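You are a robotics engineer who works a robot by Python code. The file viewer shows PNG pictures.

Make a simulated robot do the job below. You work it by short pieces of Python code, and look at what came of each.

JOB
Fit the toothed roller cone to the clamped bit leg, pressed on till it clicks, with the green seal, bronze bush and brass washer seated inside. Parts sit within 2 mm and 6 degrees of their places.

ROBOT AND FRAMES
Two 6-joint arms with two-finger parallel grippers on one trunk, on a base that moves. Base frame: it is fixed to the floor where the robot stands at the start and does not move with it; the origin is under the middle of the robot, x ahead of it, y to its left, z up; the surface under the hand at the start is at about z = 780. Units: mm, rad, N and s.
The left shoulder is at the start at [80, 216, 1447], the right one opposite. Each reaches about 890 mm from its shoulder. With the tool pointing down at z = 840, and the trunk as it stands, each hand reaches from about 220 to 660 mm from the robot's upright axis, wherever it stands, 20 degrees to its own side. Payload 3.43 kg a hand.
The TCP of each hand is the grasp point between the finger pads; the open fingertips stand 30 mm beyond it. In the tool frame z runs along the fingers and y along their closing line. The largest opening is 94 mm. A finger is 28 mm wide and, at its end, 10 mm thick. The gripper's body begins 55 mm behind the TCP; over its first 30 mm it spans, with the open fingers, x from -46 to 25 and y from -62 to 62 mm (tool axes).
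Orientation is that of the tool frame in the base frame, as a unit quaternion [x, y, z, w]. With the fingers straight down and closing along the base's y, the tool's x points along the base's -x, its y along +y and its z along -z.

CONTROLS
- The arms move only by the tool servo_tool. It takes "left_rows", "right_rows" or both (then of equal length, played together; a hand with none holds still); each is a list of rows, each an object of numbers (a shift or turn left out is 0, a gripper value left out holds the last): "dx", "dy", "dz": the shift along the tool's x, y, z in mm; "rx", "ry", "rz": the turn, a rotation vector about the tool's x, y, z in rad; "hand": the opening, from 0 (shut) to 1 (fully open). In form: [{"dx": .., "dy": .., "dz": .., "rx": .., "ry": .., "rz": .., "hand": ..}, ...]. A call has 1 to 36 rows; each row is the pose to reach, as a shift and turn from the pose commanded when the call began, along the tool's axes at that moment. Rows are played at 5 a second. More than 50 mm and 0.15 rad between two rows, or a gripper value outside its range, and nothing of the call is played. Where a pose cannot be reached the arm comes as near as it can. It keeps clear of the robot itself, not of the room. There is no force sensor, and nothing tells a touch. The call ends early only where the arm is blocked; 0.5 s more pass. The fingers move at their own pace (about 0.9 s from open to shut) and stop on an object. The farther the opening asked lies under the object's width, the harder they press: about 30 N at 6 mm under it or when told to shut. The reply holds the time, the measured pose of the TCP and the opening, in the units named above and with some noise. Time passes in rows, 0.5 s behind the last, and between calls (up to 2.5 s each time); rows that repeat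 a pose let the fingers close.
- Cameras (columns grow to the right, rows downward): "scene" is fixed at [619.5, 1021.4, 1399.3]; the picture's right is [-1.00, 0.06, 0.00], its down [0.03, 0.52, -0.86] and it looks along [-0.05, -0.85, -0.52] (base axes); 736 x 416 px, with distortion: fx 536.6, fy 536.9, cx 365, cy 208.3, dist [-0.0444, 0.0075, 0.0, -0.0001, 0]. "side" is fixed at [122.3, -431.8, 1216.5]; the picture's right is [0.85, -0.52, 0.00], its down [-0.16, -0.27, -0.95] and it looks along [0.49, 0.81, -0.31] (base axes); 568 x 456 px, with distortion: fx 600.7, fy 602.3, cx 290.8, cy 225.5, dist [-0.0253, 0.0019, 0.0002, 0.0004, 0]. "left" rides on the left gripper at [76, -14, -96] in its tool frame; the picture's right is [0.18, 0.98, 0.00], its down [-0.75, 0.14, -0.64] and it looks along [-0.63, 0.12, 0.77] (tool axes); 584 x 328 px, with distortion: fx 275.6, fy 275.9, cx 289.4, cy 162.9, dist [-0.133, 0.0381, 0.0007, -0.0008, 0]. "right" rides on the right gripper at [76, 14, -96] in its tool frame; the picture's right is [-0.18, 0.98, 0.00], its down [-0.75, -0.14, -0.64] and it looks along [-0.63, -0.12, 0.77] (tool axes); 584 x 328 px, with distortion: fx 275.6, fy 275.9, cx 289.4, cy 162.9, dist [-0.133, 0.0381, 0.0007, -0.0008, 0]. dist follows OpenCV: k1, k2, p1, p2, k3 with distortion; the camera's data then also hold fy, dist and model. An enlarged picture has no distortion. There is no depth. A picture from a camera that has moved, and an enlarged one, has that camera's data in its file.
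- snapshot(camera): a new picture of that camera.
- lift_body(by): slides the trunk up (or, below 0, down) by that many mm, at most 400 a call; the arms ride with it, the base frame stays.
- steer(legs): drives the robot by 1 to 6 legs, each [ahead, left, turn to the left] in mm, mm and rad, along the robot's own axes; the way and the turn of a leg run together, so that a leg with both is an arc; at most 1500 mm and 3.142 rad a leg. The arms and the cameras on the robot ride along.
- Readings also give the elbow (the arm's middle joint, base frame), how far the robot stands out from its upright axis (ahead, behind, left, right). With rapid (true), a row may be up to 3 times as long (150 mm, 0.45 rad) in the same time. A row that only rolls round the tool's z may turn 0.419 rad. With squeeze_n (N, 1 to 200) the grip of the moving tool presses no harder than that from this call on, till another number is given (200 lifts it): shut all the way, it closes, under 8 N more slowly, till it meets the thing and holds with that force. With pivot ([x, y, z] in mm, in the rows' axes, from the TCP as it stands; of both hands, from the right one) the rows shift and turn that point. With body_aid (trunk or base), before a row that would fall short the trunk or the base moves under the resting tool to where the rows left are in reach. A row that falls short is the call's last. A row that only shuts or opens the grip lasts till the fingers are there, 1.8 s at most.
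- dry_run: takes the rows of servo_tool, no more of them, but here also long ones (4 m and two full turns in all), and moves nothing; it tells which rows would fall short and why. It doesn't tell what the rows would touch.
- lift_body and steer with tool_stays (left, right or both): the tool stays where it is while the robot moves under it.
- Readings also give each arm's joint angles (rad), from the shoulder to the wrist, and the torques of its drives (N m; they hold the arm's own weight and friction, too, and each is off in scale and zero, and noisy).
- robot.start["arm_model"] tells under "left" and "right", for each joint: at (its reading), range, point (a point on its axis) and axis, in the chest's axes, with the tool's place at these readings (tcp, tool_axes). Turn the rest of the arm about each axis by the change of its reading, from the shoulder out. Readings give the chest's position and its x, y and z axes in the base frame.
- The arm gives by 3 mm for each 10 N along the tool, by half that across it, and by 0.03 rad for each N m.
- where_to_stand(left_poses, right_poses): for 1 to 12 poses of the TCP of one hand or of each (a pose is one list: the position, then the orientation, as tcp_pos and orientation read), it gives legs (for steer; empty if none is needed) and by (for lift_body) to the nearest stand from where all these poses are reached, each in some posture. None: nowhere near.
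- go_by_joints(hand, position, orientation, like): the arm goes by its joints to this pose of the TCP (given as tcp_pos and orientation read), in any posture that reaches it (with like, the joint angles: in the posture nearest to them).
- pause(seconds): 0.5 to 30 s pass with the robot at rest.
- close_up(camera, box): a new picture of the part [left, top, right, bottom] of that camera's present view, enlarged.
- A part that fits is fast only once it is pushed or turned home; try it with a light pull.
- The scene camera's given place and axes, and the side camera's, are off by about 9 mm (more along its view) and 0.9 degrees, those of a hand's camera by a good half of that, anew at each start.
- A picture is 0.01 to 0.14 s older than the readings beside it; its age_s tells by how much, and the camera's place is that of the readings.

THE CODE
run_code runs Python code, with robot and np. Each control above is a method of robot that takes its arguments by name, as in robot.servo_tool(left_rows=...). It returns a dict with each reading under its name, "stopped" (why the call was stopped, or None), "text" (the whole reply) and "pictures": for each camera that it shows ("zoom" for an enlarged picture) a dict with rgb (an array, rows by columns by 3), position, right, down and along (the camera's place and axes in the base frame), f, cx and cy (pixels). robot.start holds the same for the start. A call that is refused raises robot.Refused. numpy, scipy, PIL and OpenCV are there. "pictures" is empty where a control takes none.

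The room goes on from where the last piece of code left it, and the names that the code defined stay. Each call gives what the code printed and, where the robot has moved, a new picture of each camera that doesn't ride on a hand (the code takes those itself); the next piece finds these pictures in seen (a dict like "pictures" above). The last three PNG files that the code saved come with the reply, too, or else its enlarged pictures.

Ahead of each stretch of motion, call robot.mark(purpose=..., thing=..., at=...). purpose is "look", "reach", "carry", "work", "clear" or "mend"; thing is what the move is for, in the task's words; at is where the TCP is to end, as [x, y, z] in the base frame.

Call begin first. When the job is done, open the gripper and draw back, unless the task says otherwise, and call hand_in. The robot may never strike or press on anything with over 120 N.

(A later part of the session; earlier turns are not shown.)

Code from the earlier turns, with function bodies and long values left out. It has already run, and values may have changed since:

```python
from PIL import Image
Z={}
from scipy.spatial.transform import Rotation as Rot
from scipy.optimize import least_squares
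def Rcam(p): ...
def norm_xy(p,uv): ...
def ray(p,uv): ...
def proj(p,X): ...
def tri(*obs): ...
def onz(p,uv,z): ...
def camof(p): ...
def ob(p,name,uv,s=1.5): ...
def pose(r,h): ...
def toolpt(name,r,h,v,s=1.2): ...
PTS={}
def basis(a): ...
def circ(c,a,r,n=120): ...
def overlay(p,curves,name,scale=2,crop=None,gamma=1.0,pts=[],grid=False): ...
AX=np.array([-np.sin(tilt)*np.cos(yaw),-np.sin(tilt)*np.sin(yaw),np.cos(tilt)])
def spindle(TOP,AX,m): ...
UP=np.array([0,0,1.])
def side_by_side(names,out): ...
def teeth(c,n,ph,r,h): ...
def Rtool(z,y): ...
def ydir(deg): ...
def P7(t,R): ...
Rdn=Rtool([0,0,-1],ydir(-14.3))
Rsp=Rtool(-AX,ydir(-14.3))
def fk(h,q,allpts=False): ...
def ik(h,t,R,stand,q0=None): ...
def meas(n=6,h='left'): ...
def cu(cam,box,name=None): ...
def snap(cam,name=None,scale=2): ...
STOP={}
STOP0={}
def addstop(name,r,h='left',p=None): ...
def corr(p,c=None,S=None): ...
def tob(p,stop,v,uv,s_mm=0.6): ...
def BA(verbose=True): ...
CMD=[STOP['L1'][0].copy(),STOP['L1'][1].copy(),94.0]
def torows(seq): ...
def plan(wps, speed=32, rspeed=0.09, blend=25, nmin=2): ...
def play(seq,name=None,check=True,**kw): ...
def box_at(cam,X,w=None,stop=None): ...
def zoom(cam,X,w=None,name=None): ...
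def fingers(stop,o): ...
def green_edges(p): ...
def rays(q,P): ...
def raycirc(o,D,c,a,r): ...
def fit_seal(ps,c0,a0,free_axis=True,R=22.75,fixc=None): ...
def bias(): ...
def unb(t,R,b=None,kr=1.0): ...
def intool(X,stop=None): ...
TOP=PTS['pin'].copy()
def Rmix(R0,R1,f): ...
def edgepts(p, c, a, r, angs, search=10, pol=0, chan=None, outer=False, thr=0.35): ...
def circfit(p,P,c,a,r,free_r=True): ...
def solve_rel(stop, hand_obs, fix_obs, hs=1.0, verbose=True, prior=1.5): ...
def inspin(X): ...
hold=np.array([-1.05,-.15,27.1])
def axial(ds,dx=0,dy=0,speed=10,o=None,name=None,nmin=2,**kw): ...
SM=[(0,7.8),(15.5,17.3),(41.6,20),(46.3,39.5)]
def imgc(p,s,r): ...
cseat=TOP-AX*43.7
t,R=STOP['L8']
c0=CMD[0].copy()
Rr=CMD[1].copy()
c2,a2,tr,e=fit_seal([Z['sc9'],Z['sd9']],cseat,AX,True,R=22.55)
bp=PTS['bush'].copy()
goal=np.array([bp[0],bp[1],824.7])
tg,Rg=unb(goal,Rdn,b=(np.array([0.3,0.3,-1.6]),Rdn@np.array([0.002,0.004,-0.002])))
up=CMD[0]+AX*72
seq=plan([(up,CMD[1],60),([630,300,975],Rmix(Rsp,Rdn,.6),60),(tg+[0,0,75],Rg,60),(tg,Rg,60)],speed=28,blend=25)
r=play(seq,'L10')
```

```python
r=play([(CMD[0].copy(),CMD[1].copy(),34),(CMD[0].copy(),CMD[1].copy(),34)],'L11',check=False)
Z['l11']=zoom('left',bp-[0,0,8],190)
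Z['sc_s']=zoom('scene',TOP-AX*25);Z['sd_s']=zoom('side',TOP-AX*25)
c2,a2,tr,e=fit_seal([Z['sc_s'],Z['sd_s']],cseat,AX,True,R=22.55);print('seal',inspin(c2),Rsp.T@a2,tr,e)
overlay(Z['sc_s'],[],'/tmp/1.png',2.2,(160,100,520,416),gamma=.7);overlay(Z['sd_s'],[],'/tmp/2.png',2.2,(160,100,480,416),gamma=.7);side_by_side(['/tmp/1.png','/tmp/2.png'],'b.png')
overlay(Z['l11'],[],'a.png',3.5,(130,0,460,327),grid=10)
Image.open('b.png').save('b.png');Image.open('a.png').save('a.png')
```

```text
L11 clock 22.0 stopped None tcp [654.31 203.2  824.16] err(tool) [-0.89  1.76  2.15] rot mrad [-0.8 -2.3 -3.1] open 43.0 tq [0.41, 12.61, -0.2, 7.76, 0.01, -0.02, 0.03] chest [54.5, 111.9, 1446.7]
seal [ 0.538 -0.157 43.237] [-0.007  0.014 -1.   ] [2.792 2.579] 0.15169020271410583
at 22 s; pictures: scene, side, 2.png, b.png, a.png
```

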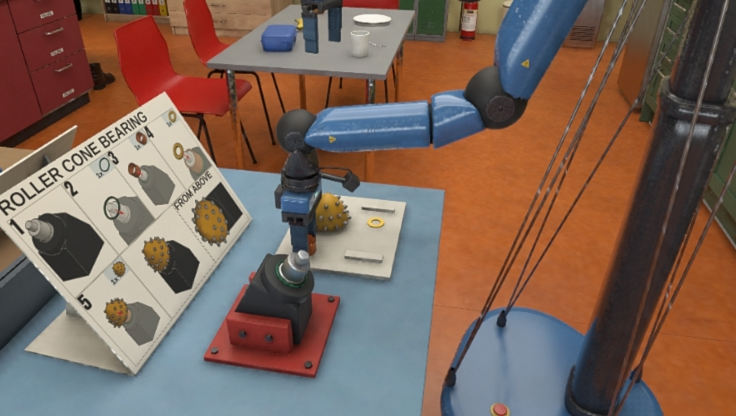

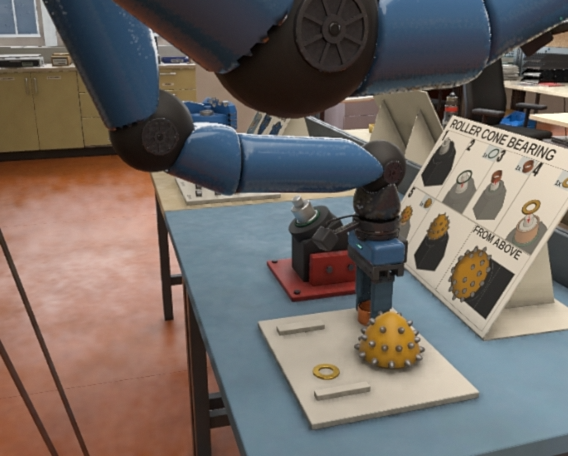

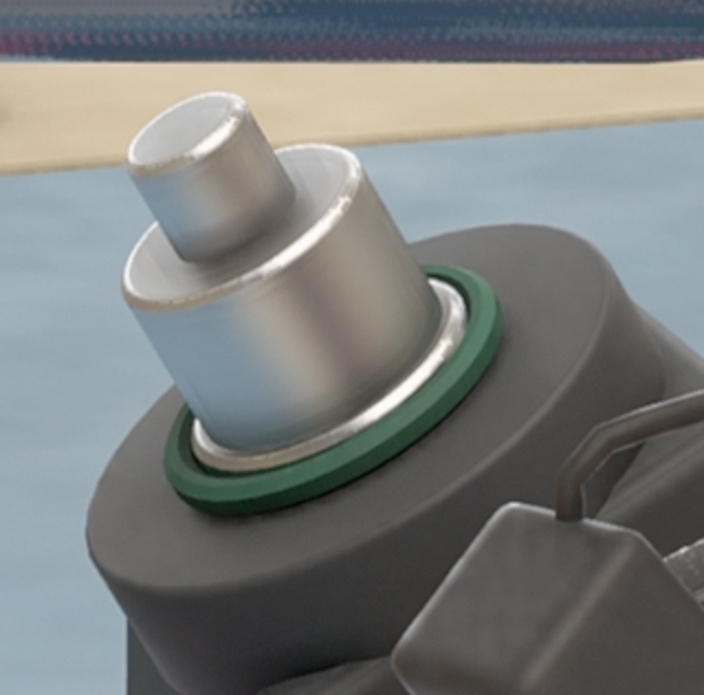

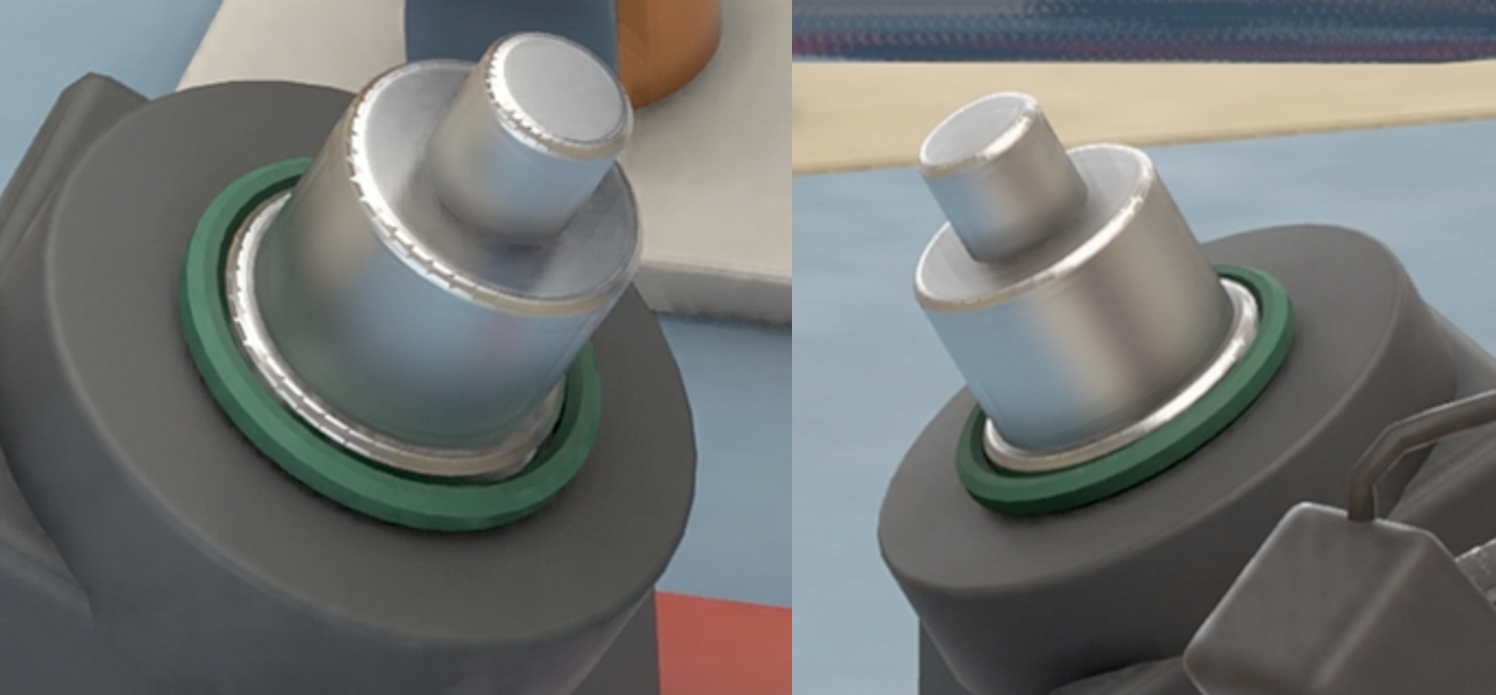

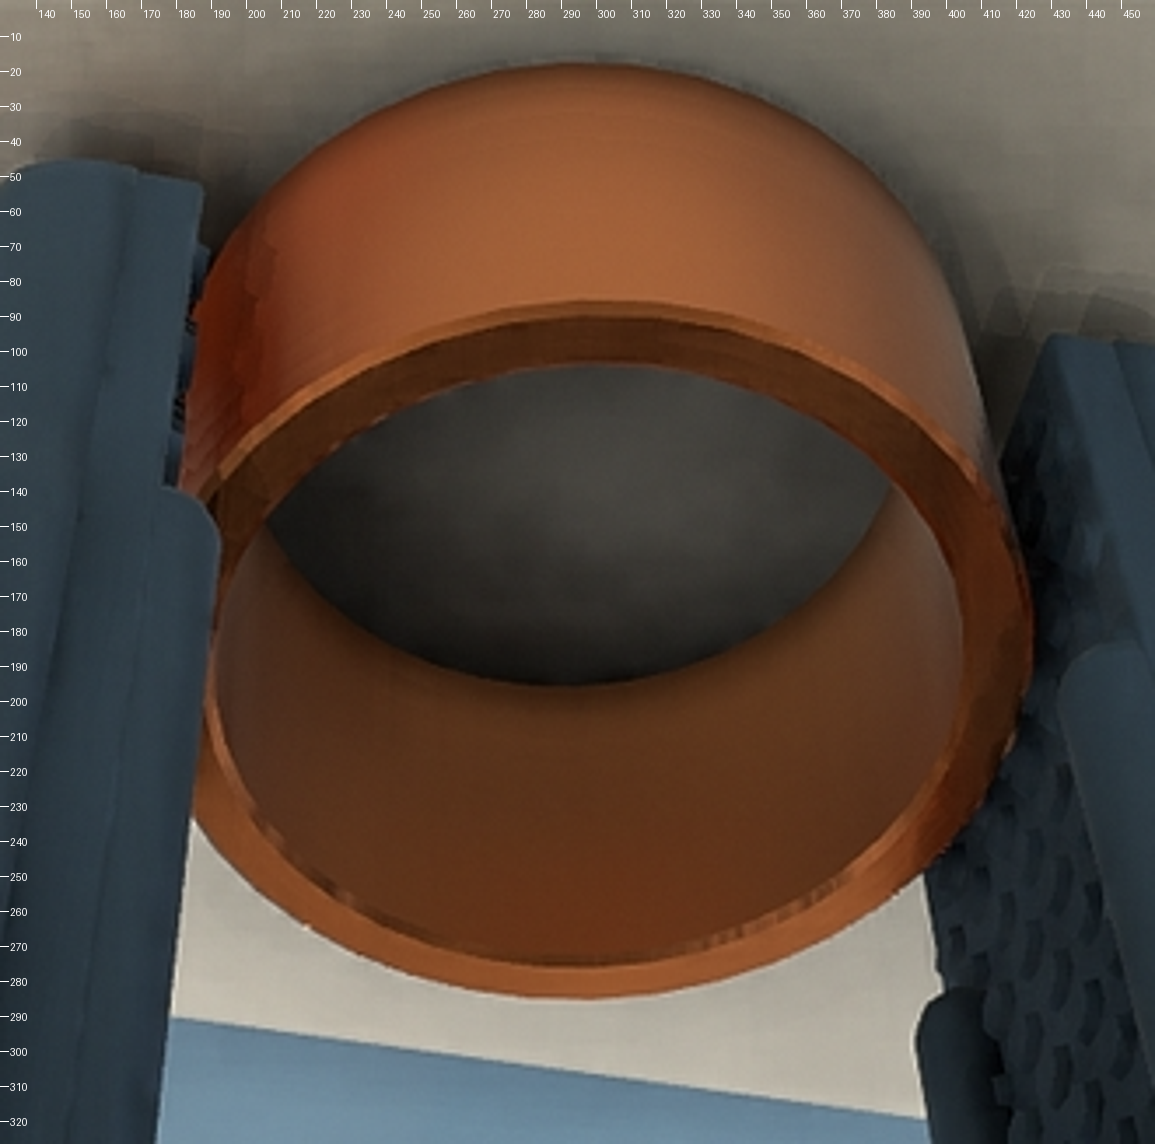

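```python
def circ_res(p,P,c,a,r):
    o,D=rays(corr(p),P);X=o+D*(((c-o)@a)/(D@a))[:,None];return np.linalg.norm(X-c,axis=1)-r
def fit_bush(p,stop,x0,show=None,H=None,se=4):
    t,R=STOP[stop]
    def model(x):
        c=t+R@x[:3];a=R@np.array([x[3],0,1.]);a/=np.linalg.norm(a);h=x[4];ri=x[5]
        return [(c+a*(h-.55),a,21.6),(c,a,21.1),(c,a,ri+.5),(c+a*(h-.5),a,ri),(c,a,ri+.5),(c,a,21.1)]
    rg=[[(215,325)],[(230,310)],[(220,320)],[(50,130)],[(20,160)],[(50,135)]];pol=[0,-1,0,0,0,0]
    x=np.array(x0,float)
    for it,s_ in enumerate([se,2.5]):
        E=[edgepts(p,*m,g,s_,-pl if pl else 0) for m,g,pl in zip(model(x),rg,pol)]
        def f(x): return np.r_[np.concatenate([circ_res(p,P,*m) for P,m in zip(E,model(x)) if len(P)]),(x[3])*5,(x[4]-(H or 23.5))*(5 if H else .2),(x[5]-18.1)*.5]
        s=least_squares(f,x,loss='soft_l1',f_scale=.08,x_scale=[1,1,1,.02,1,1]);x=s.x
    if show: overlay(p,[circ(*m) for m in model(x)],show,3.5,(130,0,460,327),pts=np.vstack([e for e in E if len(e)]))
    return x,np.median(np.abs(s.fun))
x,e=fit_bush(Z['l11'],'L11',[0.2,-.1,12.3,0,23.5,18.1],'a.png',se=6);print(x,e)
```

```text
[-0.642 -0.088 12.75   0.009 23.606 18.163] 0.03385988539544016
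at 22 s; pictures: a.png
```

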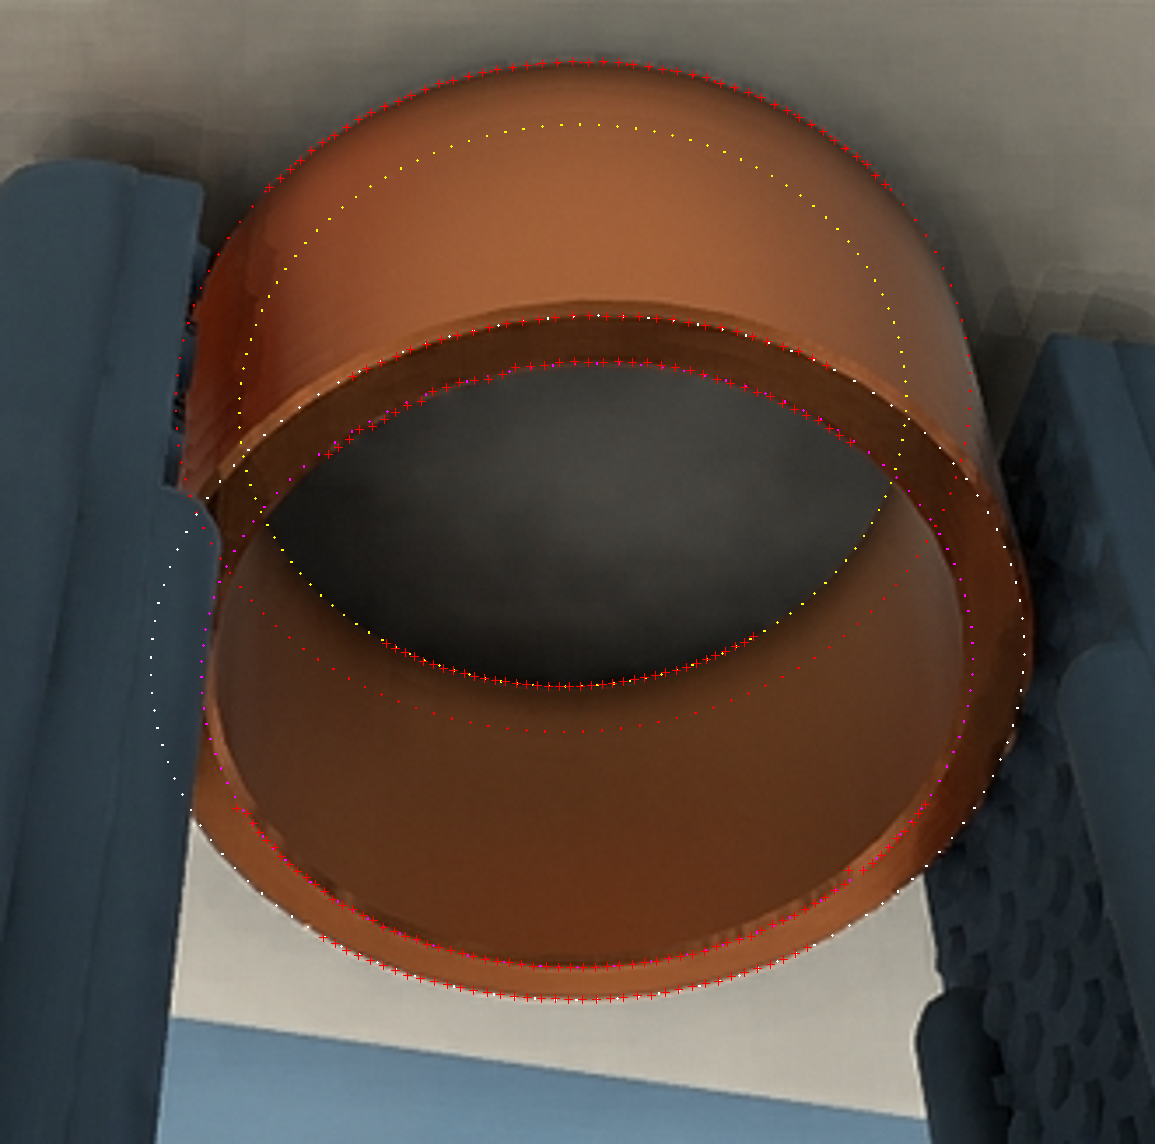

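```python
hb=np.array([-0.3,-0.1,36.0])
robot.mark(purpose='carry',thing='bronze bush',at=(TOP-AX*39.5-Rsp@hb).tolist())
goal=TOP-AX*9-Rsp@hb-Rsp@[.3,.2,.5]
seq=plan([(CMD[0]+[0,0,70],CMD[1],None),([628,305,985],Rmix(Rdn,Rsp,.65),None),(goal+AX*42,Rsp,None),(goal,Rsp,None)],speed=27,blend=22)
print(len(seq));print(np.array([inspin(q[0]+q[1]@hb) for q in seq[-10:]]).round(1))
r=play(seq,'L12')
Z['l12']=zoom('left',TOP-AX*15,200);Z['sc12']=zoom('scene',TOP-AX*5);Z['sd12']=zoom('side',TOP-AX*5)
t,R=STOP['L12'];print('bottom by reading',inspin(t+R@hb))
x,e=fit_bush(Z['l12'],'L12',[-.64,-.09,12.75,0.009,23.6,18.16]);print(x,e)
def bushc(stop,hb=hb):
    t,R=STOP[stop];return [circ(t+R@(hb-[0,0,.5]),R[:,2],21.6),circ(t+R@(hb-[0,0,23.6]),R[:,2],21.1)]
SM=[(0,7.3),(15.5,17.3),(43.3,24.9),(46.3,39.5)]
for k,n in [('l12','a.png'),('sc12','b.png'),('sd12','c.png')]:
    overlay(Z[k],bushc('L12')+spindle(TOP,AX,SM),n,2.5 if k[0]=='l' else 3,None if k[0]=='l' else (160,20,560,400) if k[1]=='c' else (130,60,460,400),grid=20,gamma=.8)
```

```text
18
[[ -26.8 -116.8    9.7]
 [ -25.8  -96.1   -5. ]
 [ -19.9  -72.   -12.9]
 [ -13.1  -47.4  -19.9]
 [  -6.4  -22.7  -27. ]
 [  -1.7   -5.3  -27.1]
 [  -0.3   -0.3  -15.3]
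 [  -0.3   -0.2   -2.1]
 [  -0.3   -0.2    5.9]
 [  -0.3   -0.2    8.5]]
L12 clock 26.0 stopped None tcp [631.57 412.38 956.69] err(tool) [-0.74  1.1   1.11] rot mrad [-1.1  3.3  1.8] open 43.0 tq [0.7, 9.84, -0.28, 8.63, 0.5, 0.48, 0.01] chest [54.6, 111.9, 1446.7]
bottom by reading [-0.924  0.934  9.608]
[-0.522 -0.102 12.593  0.005 23.667 18.057] 0.04106036329562457
at 26 s; pictures: scene, side, a.png, b.png, c.png
```

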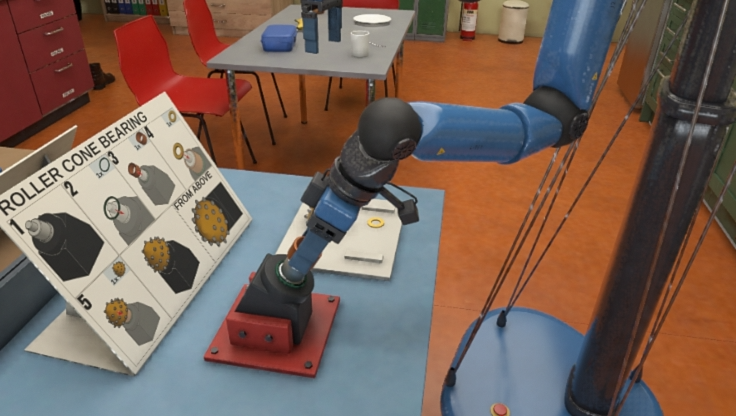

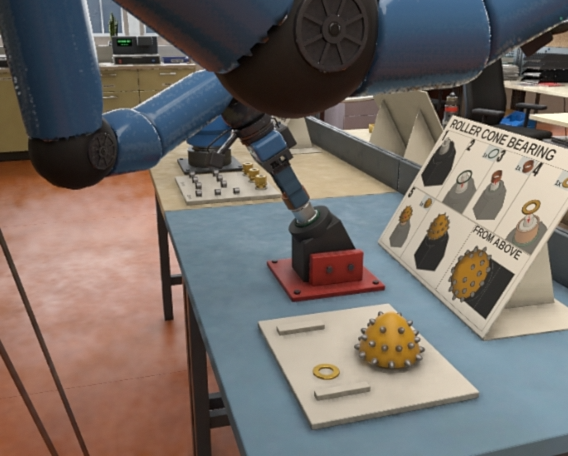

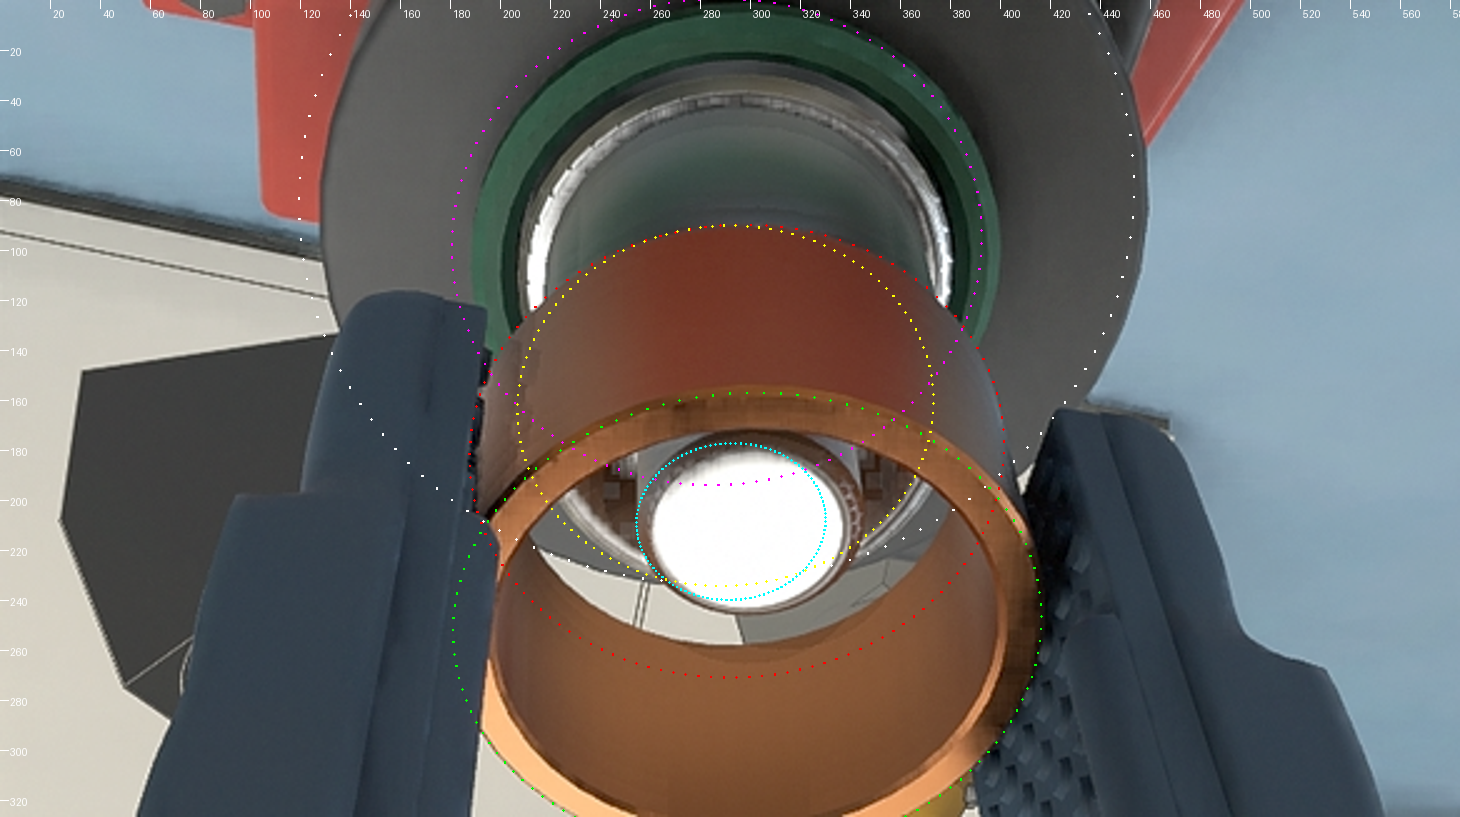

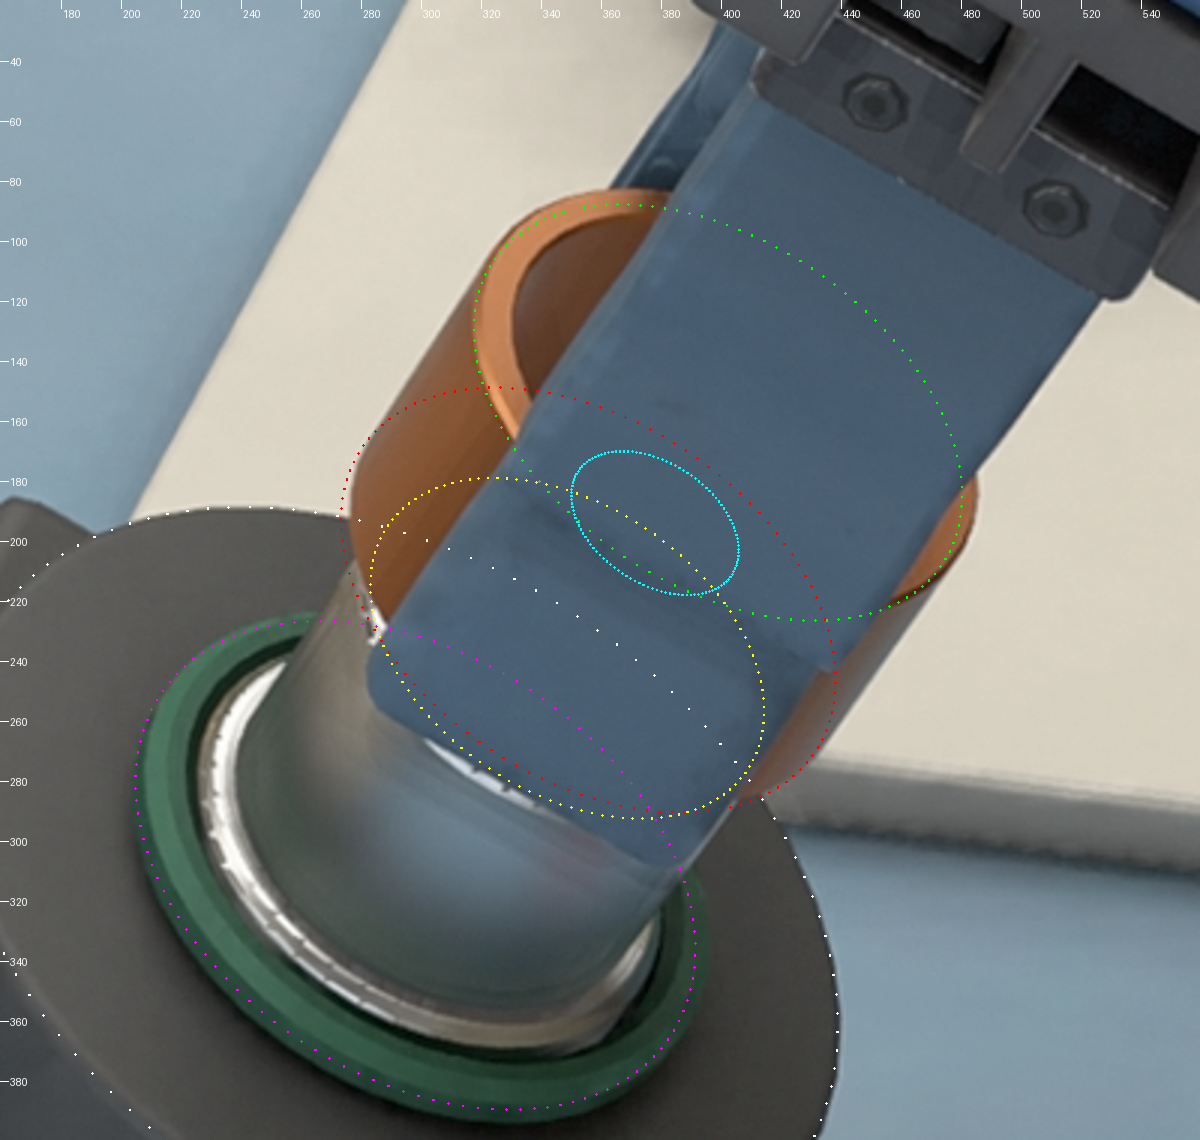

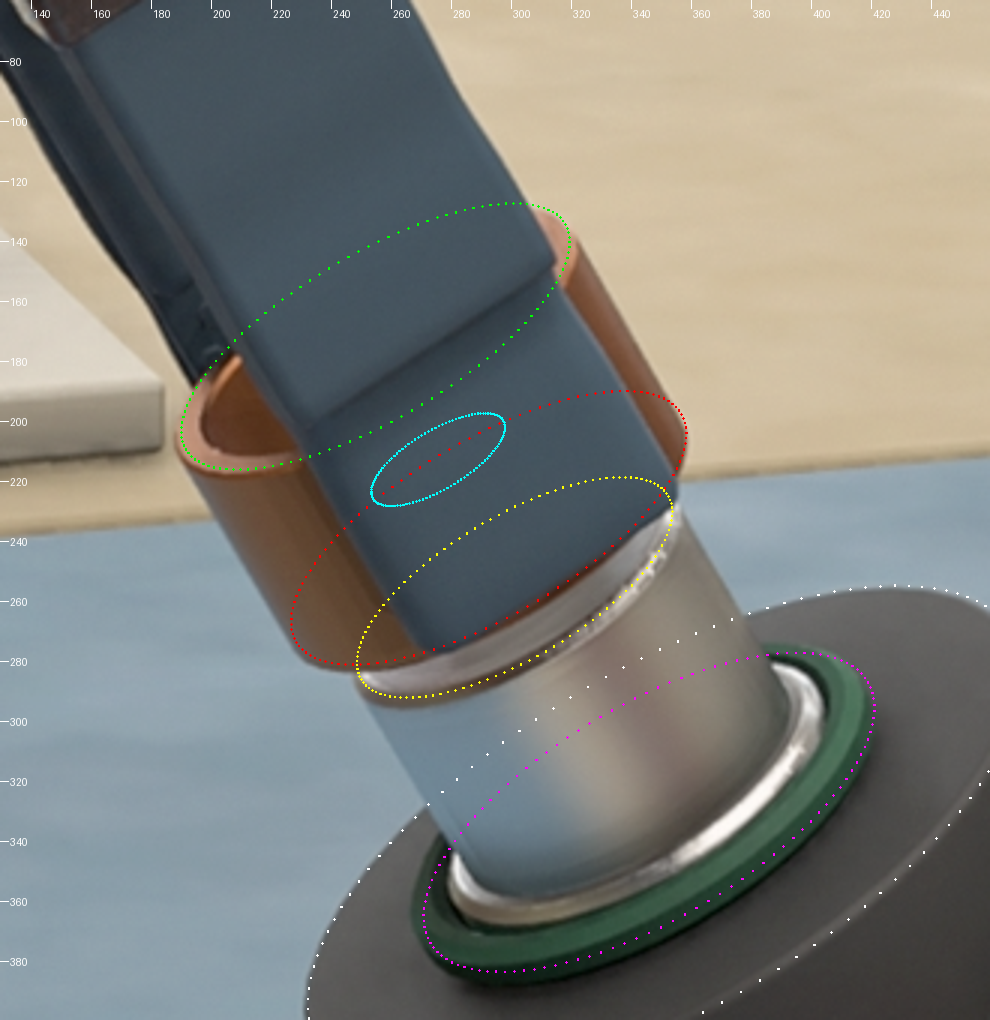

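```python
p=Z['l12'];t,R=STOP0['L12'];STOP['L12']=STOP0['L12'];ht=hb-[0,0,23.6]
def hobs(p,pin=None,discx=None,collx=None):
    o=[]
    if pin is not None: o.append((p,TOP,np.array(pin)-imgc(p,0,7.3),(1,1.5)))
    for xx,s,rr in[(discx,46.5,39.6),(collx,41.3,20)]:
        if xx is not None: o.append((p,TOP-AX*s,np.array((xx-imgc(p,s,rr)[0],proj(corr(p),TOP-AX*s)[0,1])),(1,100)))
    return o
solve_rel('L12',hobs(p,(299,211.3),293.5,294),[(Z['sc12'],ht,proj(corr(Z['sc12']),t+R@ht)[0]+[2.7,-3.8],1.5),(Z['sd12'],ht,proj(corr(Z['sd12']),t+R@ht)[0]+[.5+1.3,1.8],1.5)])
t,R=STOP['L12'];print('bush bottom rel',inspin(t+R@hb),'rot',Rot.from_matrix(Rsp.T@R).as_rotvec()*1000,'bias',Rsp.T@bias()[0])
for k,n in [('l12','a.png'),('sc12','b.png'),('sd12','c.png')]:
    overlay(Z[k],bushc('L12')+spindle(TOP,AX,SM),n,2.5 if k[0]=='l' else 3,None if k[0]=='l' else (160,20,560,400) if k[1]=='c' else (130,60,460,400),grid=20,gamma=.8)
```

```text
delta(tool) [ 0.206 -1.612  0.08 ] [ 0.547 -0.08   0.001] sd [0.224 0.15  0.279] res [ 1.1 -0.4 -0.6  0.  -0.7  0.  -0.2  0.3 -0.4  0.2]
bush bottom rel [-0.718 -0.697  9.689] rot [-0.539  3.262  1.81 ] bias [-0.535 -0.516  1.188]
at 26 s; pictures: a.png, b.png, c.png
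```

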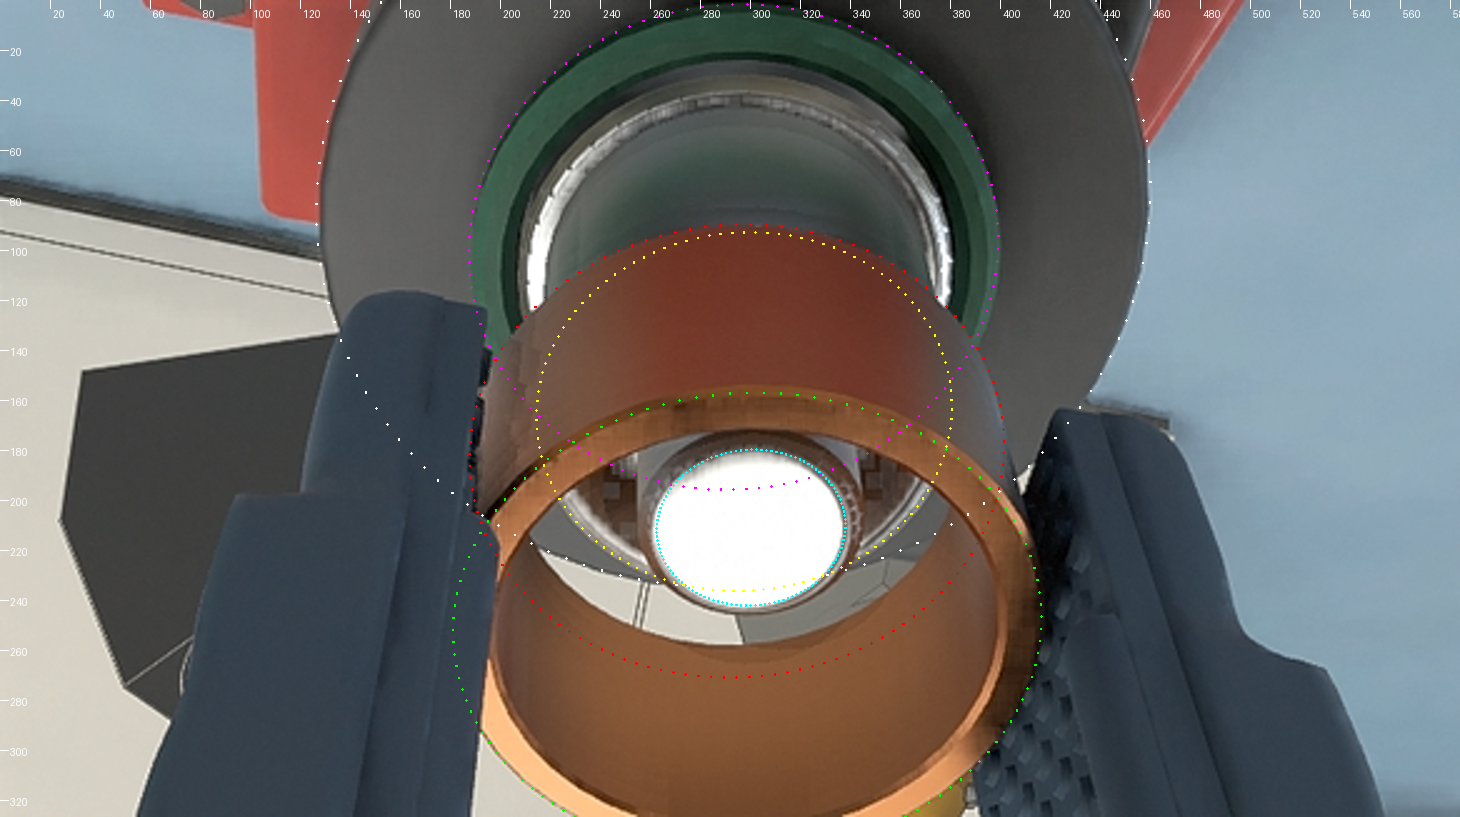

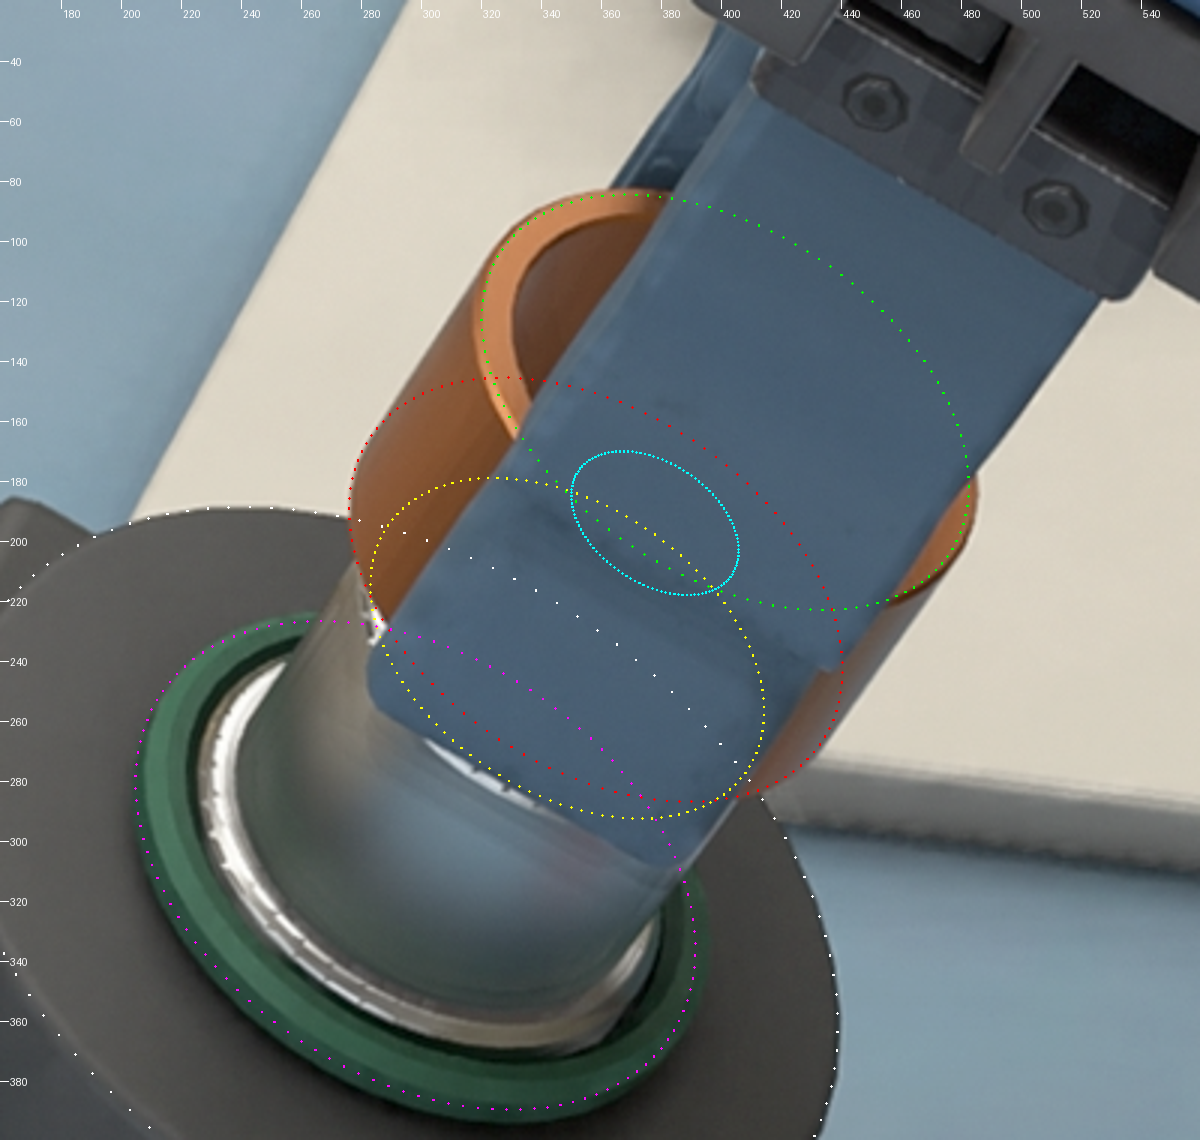

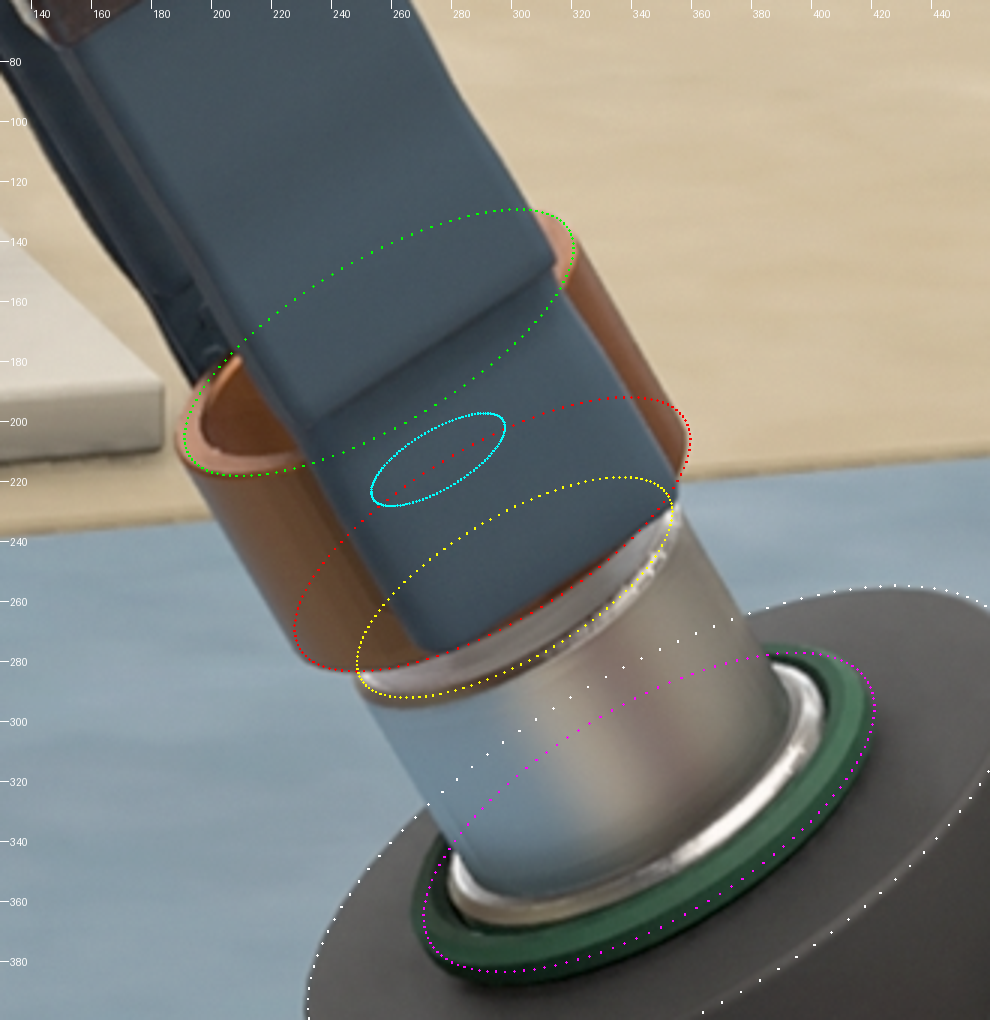

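```python
seq=plan([(CMD[0]+Rsp@[.8,.7,3],CMD[1],None),(CMD[0]+Rsp@[.8,.7,12],CMD[1],None)],speed=3.5,blend=1)
r=play(seq,'L13')
t,R=STOP['L13'];print('bottom by reading',inspin(t+R@hb))
Z['l13']=zoom('left',TOP-AX*15,200,'a.png');Z['sd13']=zoom('side',TOP-AX*5,None,'b.png')
```

```text
L13 clock 27.2 stopped None tcp [636.71 412.53 947.19] err(tool) [-1.08  1.81 -0.19] rot mrad [0.3 3.2 1.3] open 43.0 tq [0.97, 9.23, -0.23, 8.54, 0.38, 0.48, 0.0] chest [54.5, 111.7, 1446.7]
bottom by reading [-0.46   2.298 20.312]
at 27 s; pictures: scene, side, a.png, b.png
```

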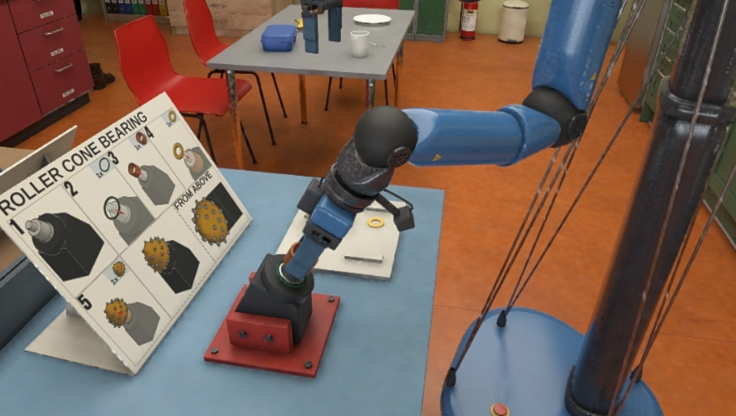

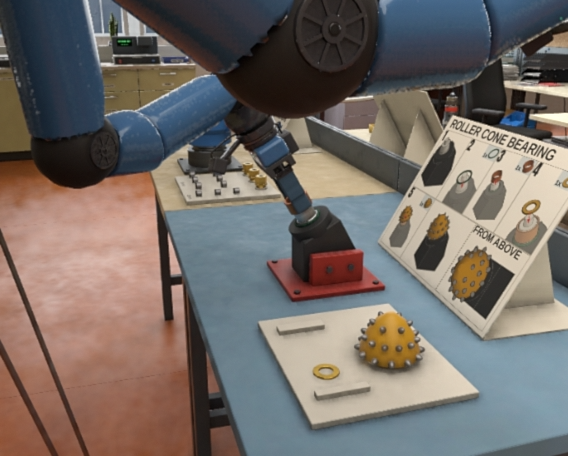

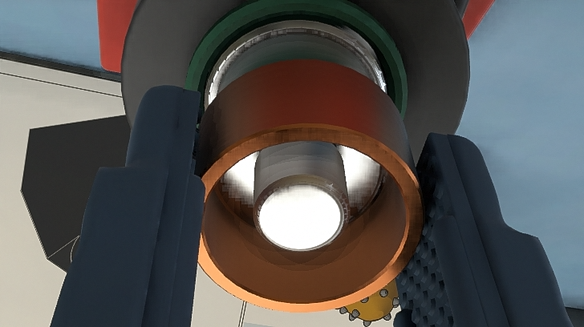

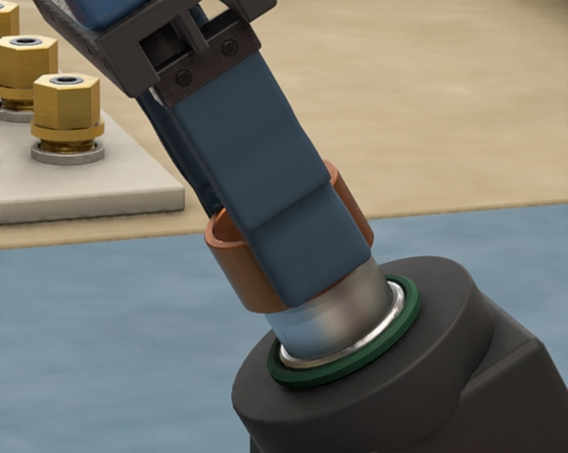

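```python
robot.mark(purpose='work',thing='bronze bush',at=(TOP-AX*39.5-Rsp@hb).tolist())
r=axial(23,0.2,-.3,speed=5,name='L14')
t,R=STOP['L14'];print('bottom by reading',inspin(t+R@hb))
Z['l14']=zoom('left',TOP-AX*22,220);Z['sc14']=zoom('scene',TOP-AX*20);Z['sd14']=zoom('side',TOP-AX*20)
x,e=fit_bush(Z['l14'],'L14',[-.64,-.09,12.75,0.009,23.6,18.16]);print(x,e)
seat=[circ(TOP-AX*39.2,AX,21.6),circ(TOP-AX*16,AX,21.1)]
overlay(Z['l14'],[],'a.png',2.2)
for k,n in [('sc14','b.png'),('sd14','c.png')]:
    overlay(Z[k],seat,n,3,(160,60,560,416) if k[1]=='c' else (130,90,460,400),grid=20,gamma=.8)
```

```text
L14 clock 28.8 stopped None tcp [645.67 409.73 929.79] err(tool) [-0.7   1.61 -3.43] rot mrad [-3.1  1.8  0.1] open 43.0 tq [-1.55, 8.85, -0.18, 5.72, 0.65, 0.67, 0.03] chest [51.3, 112.4, 1447.1]
bottom by reading [ 0.067  1.922 40.071]
[-0.435 -0.099 12.537 -0.003 23.712 18.066] 0.10579328262116405
at 29 s; pictures: scene, side, a.png, b.png, c.png
```

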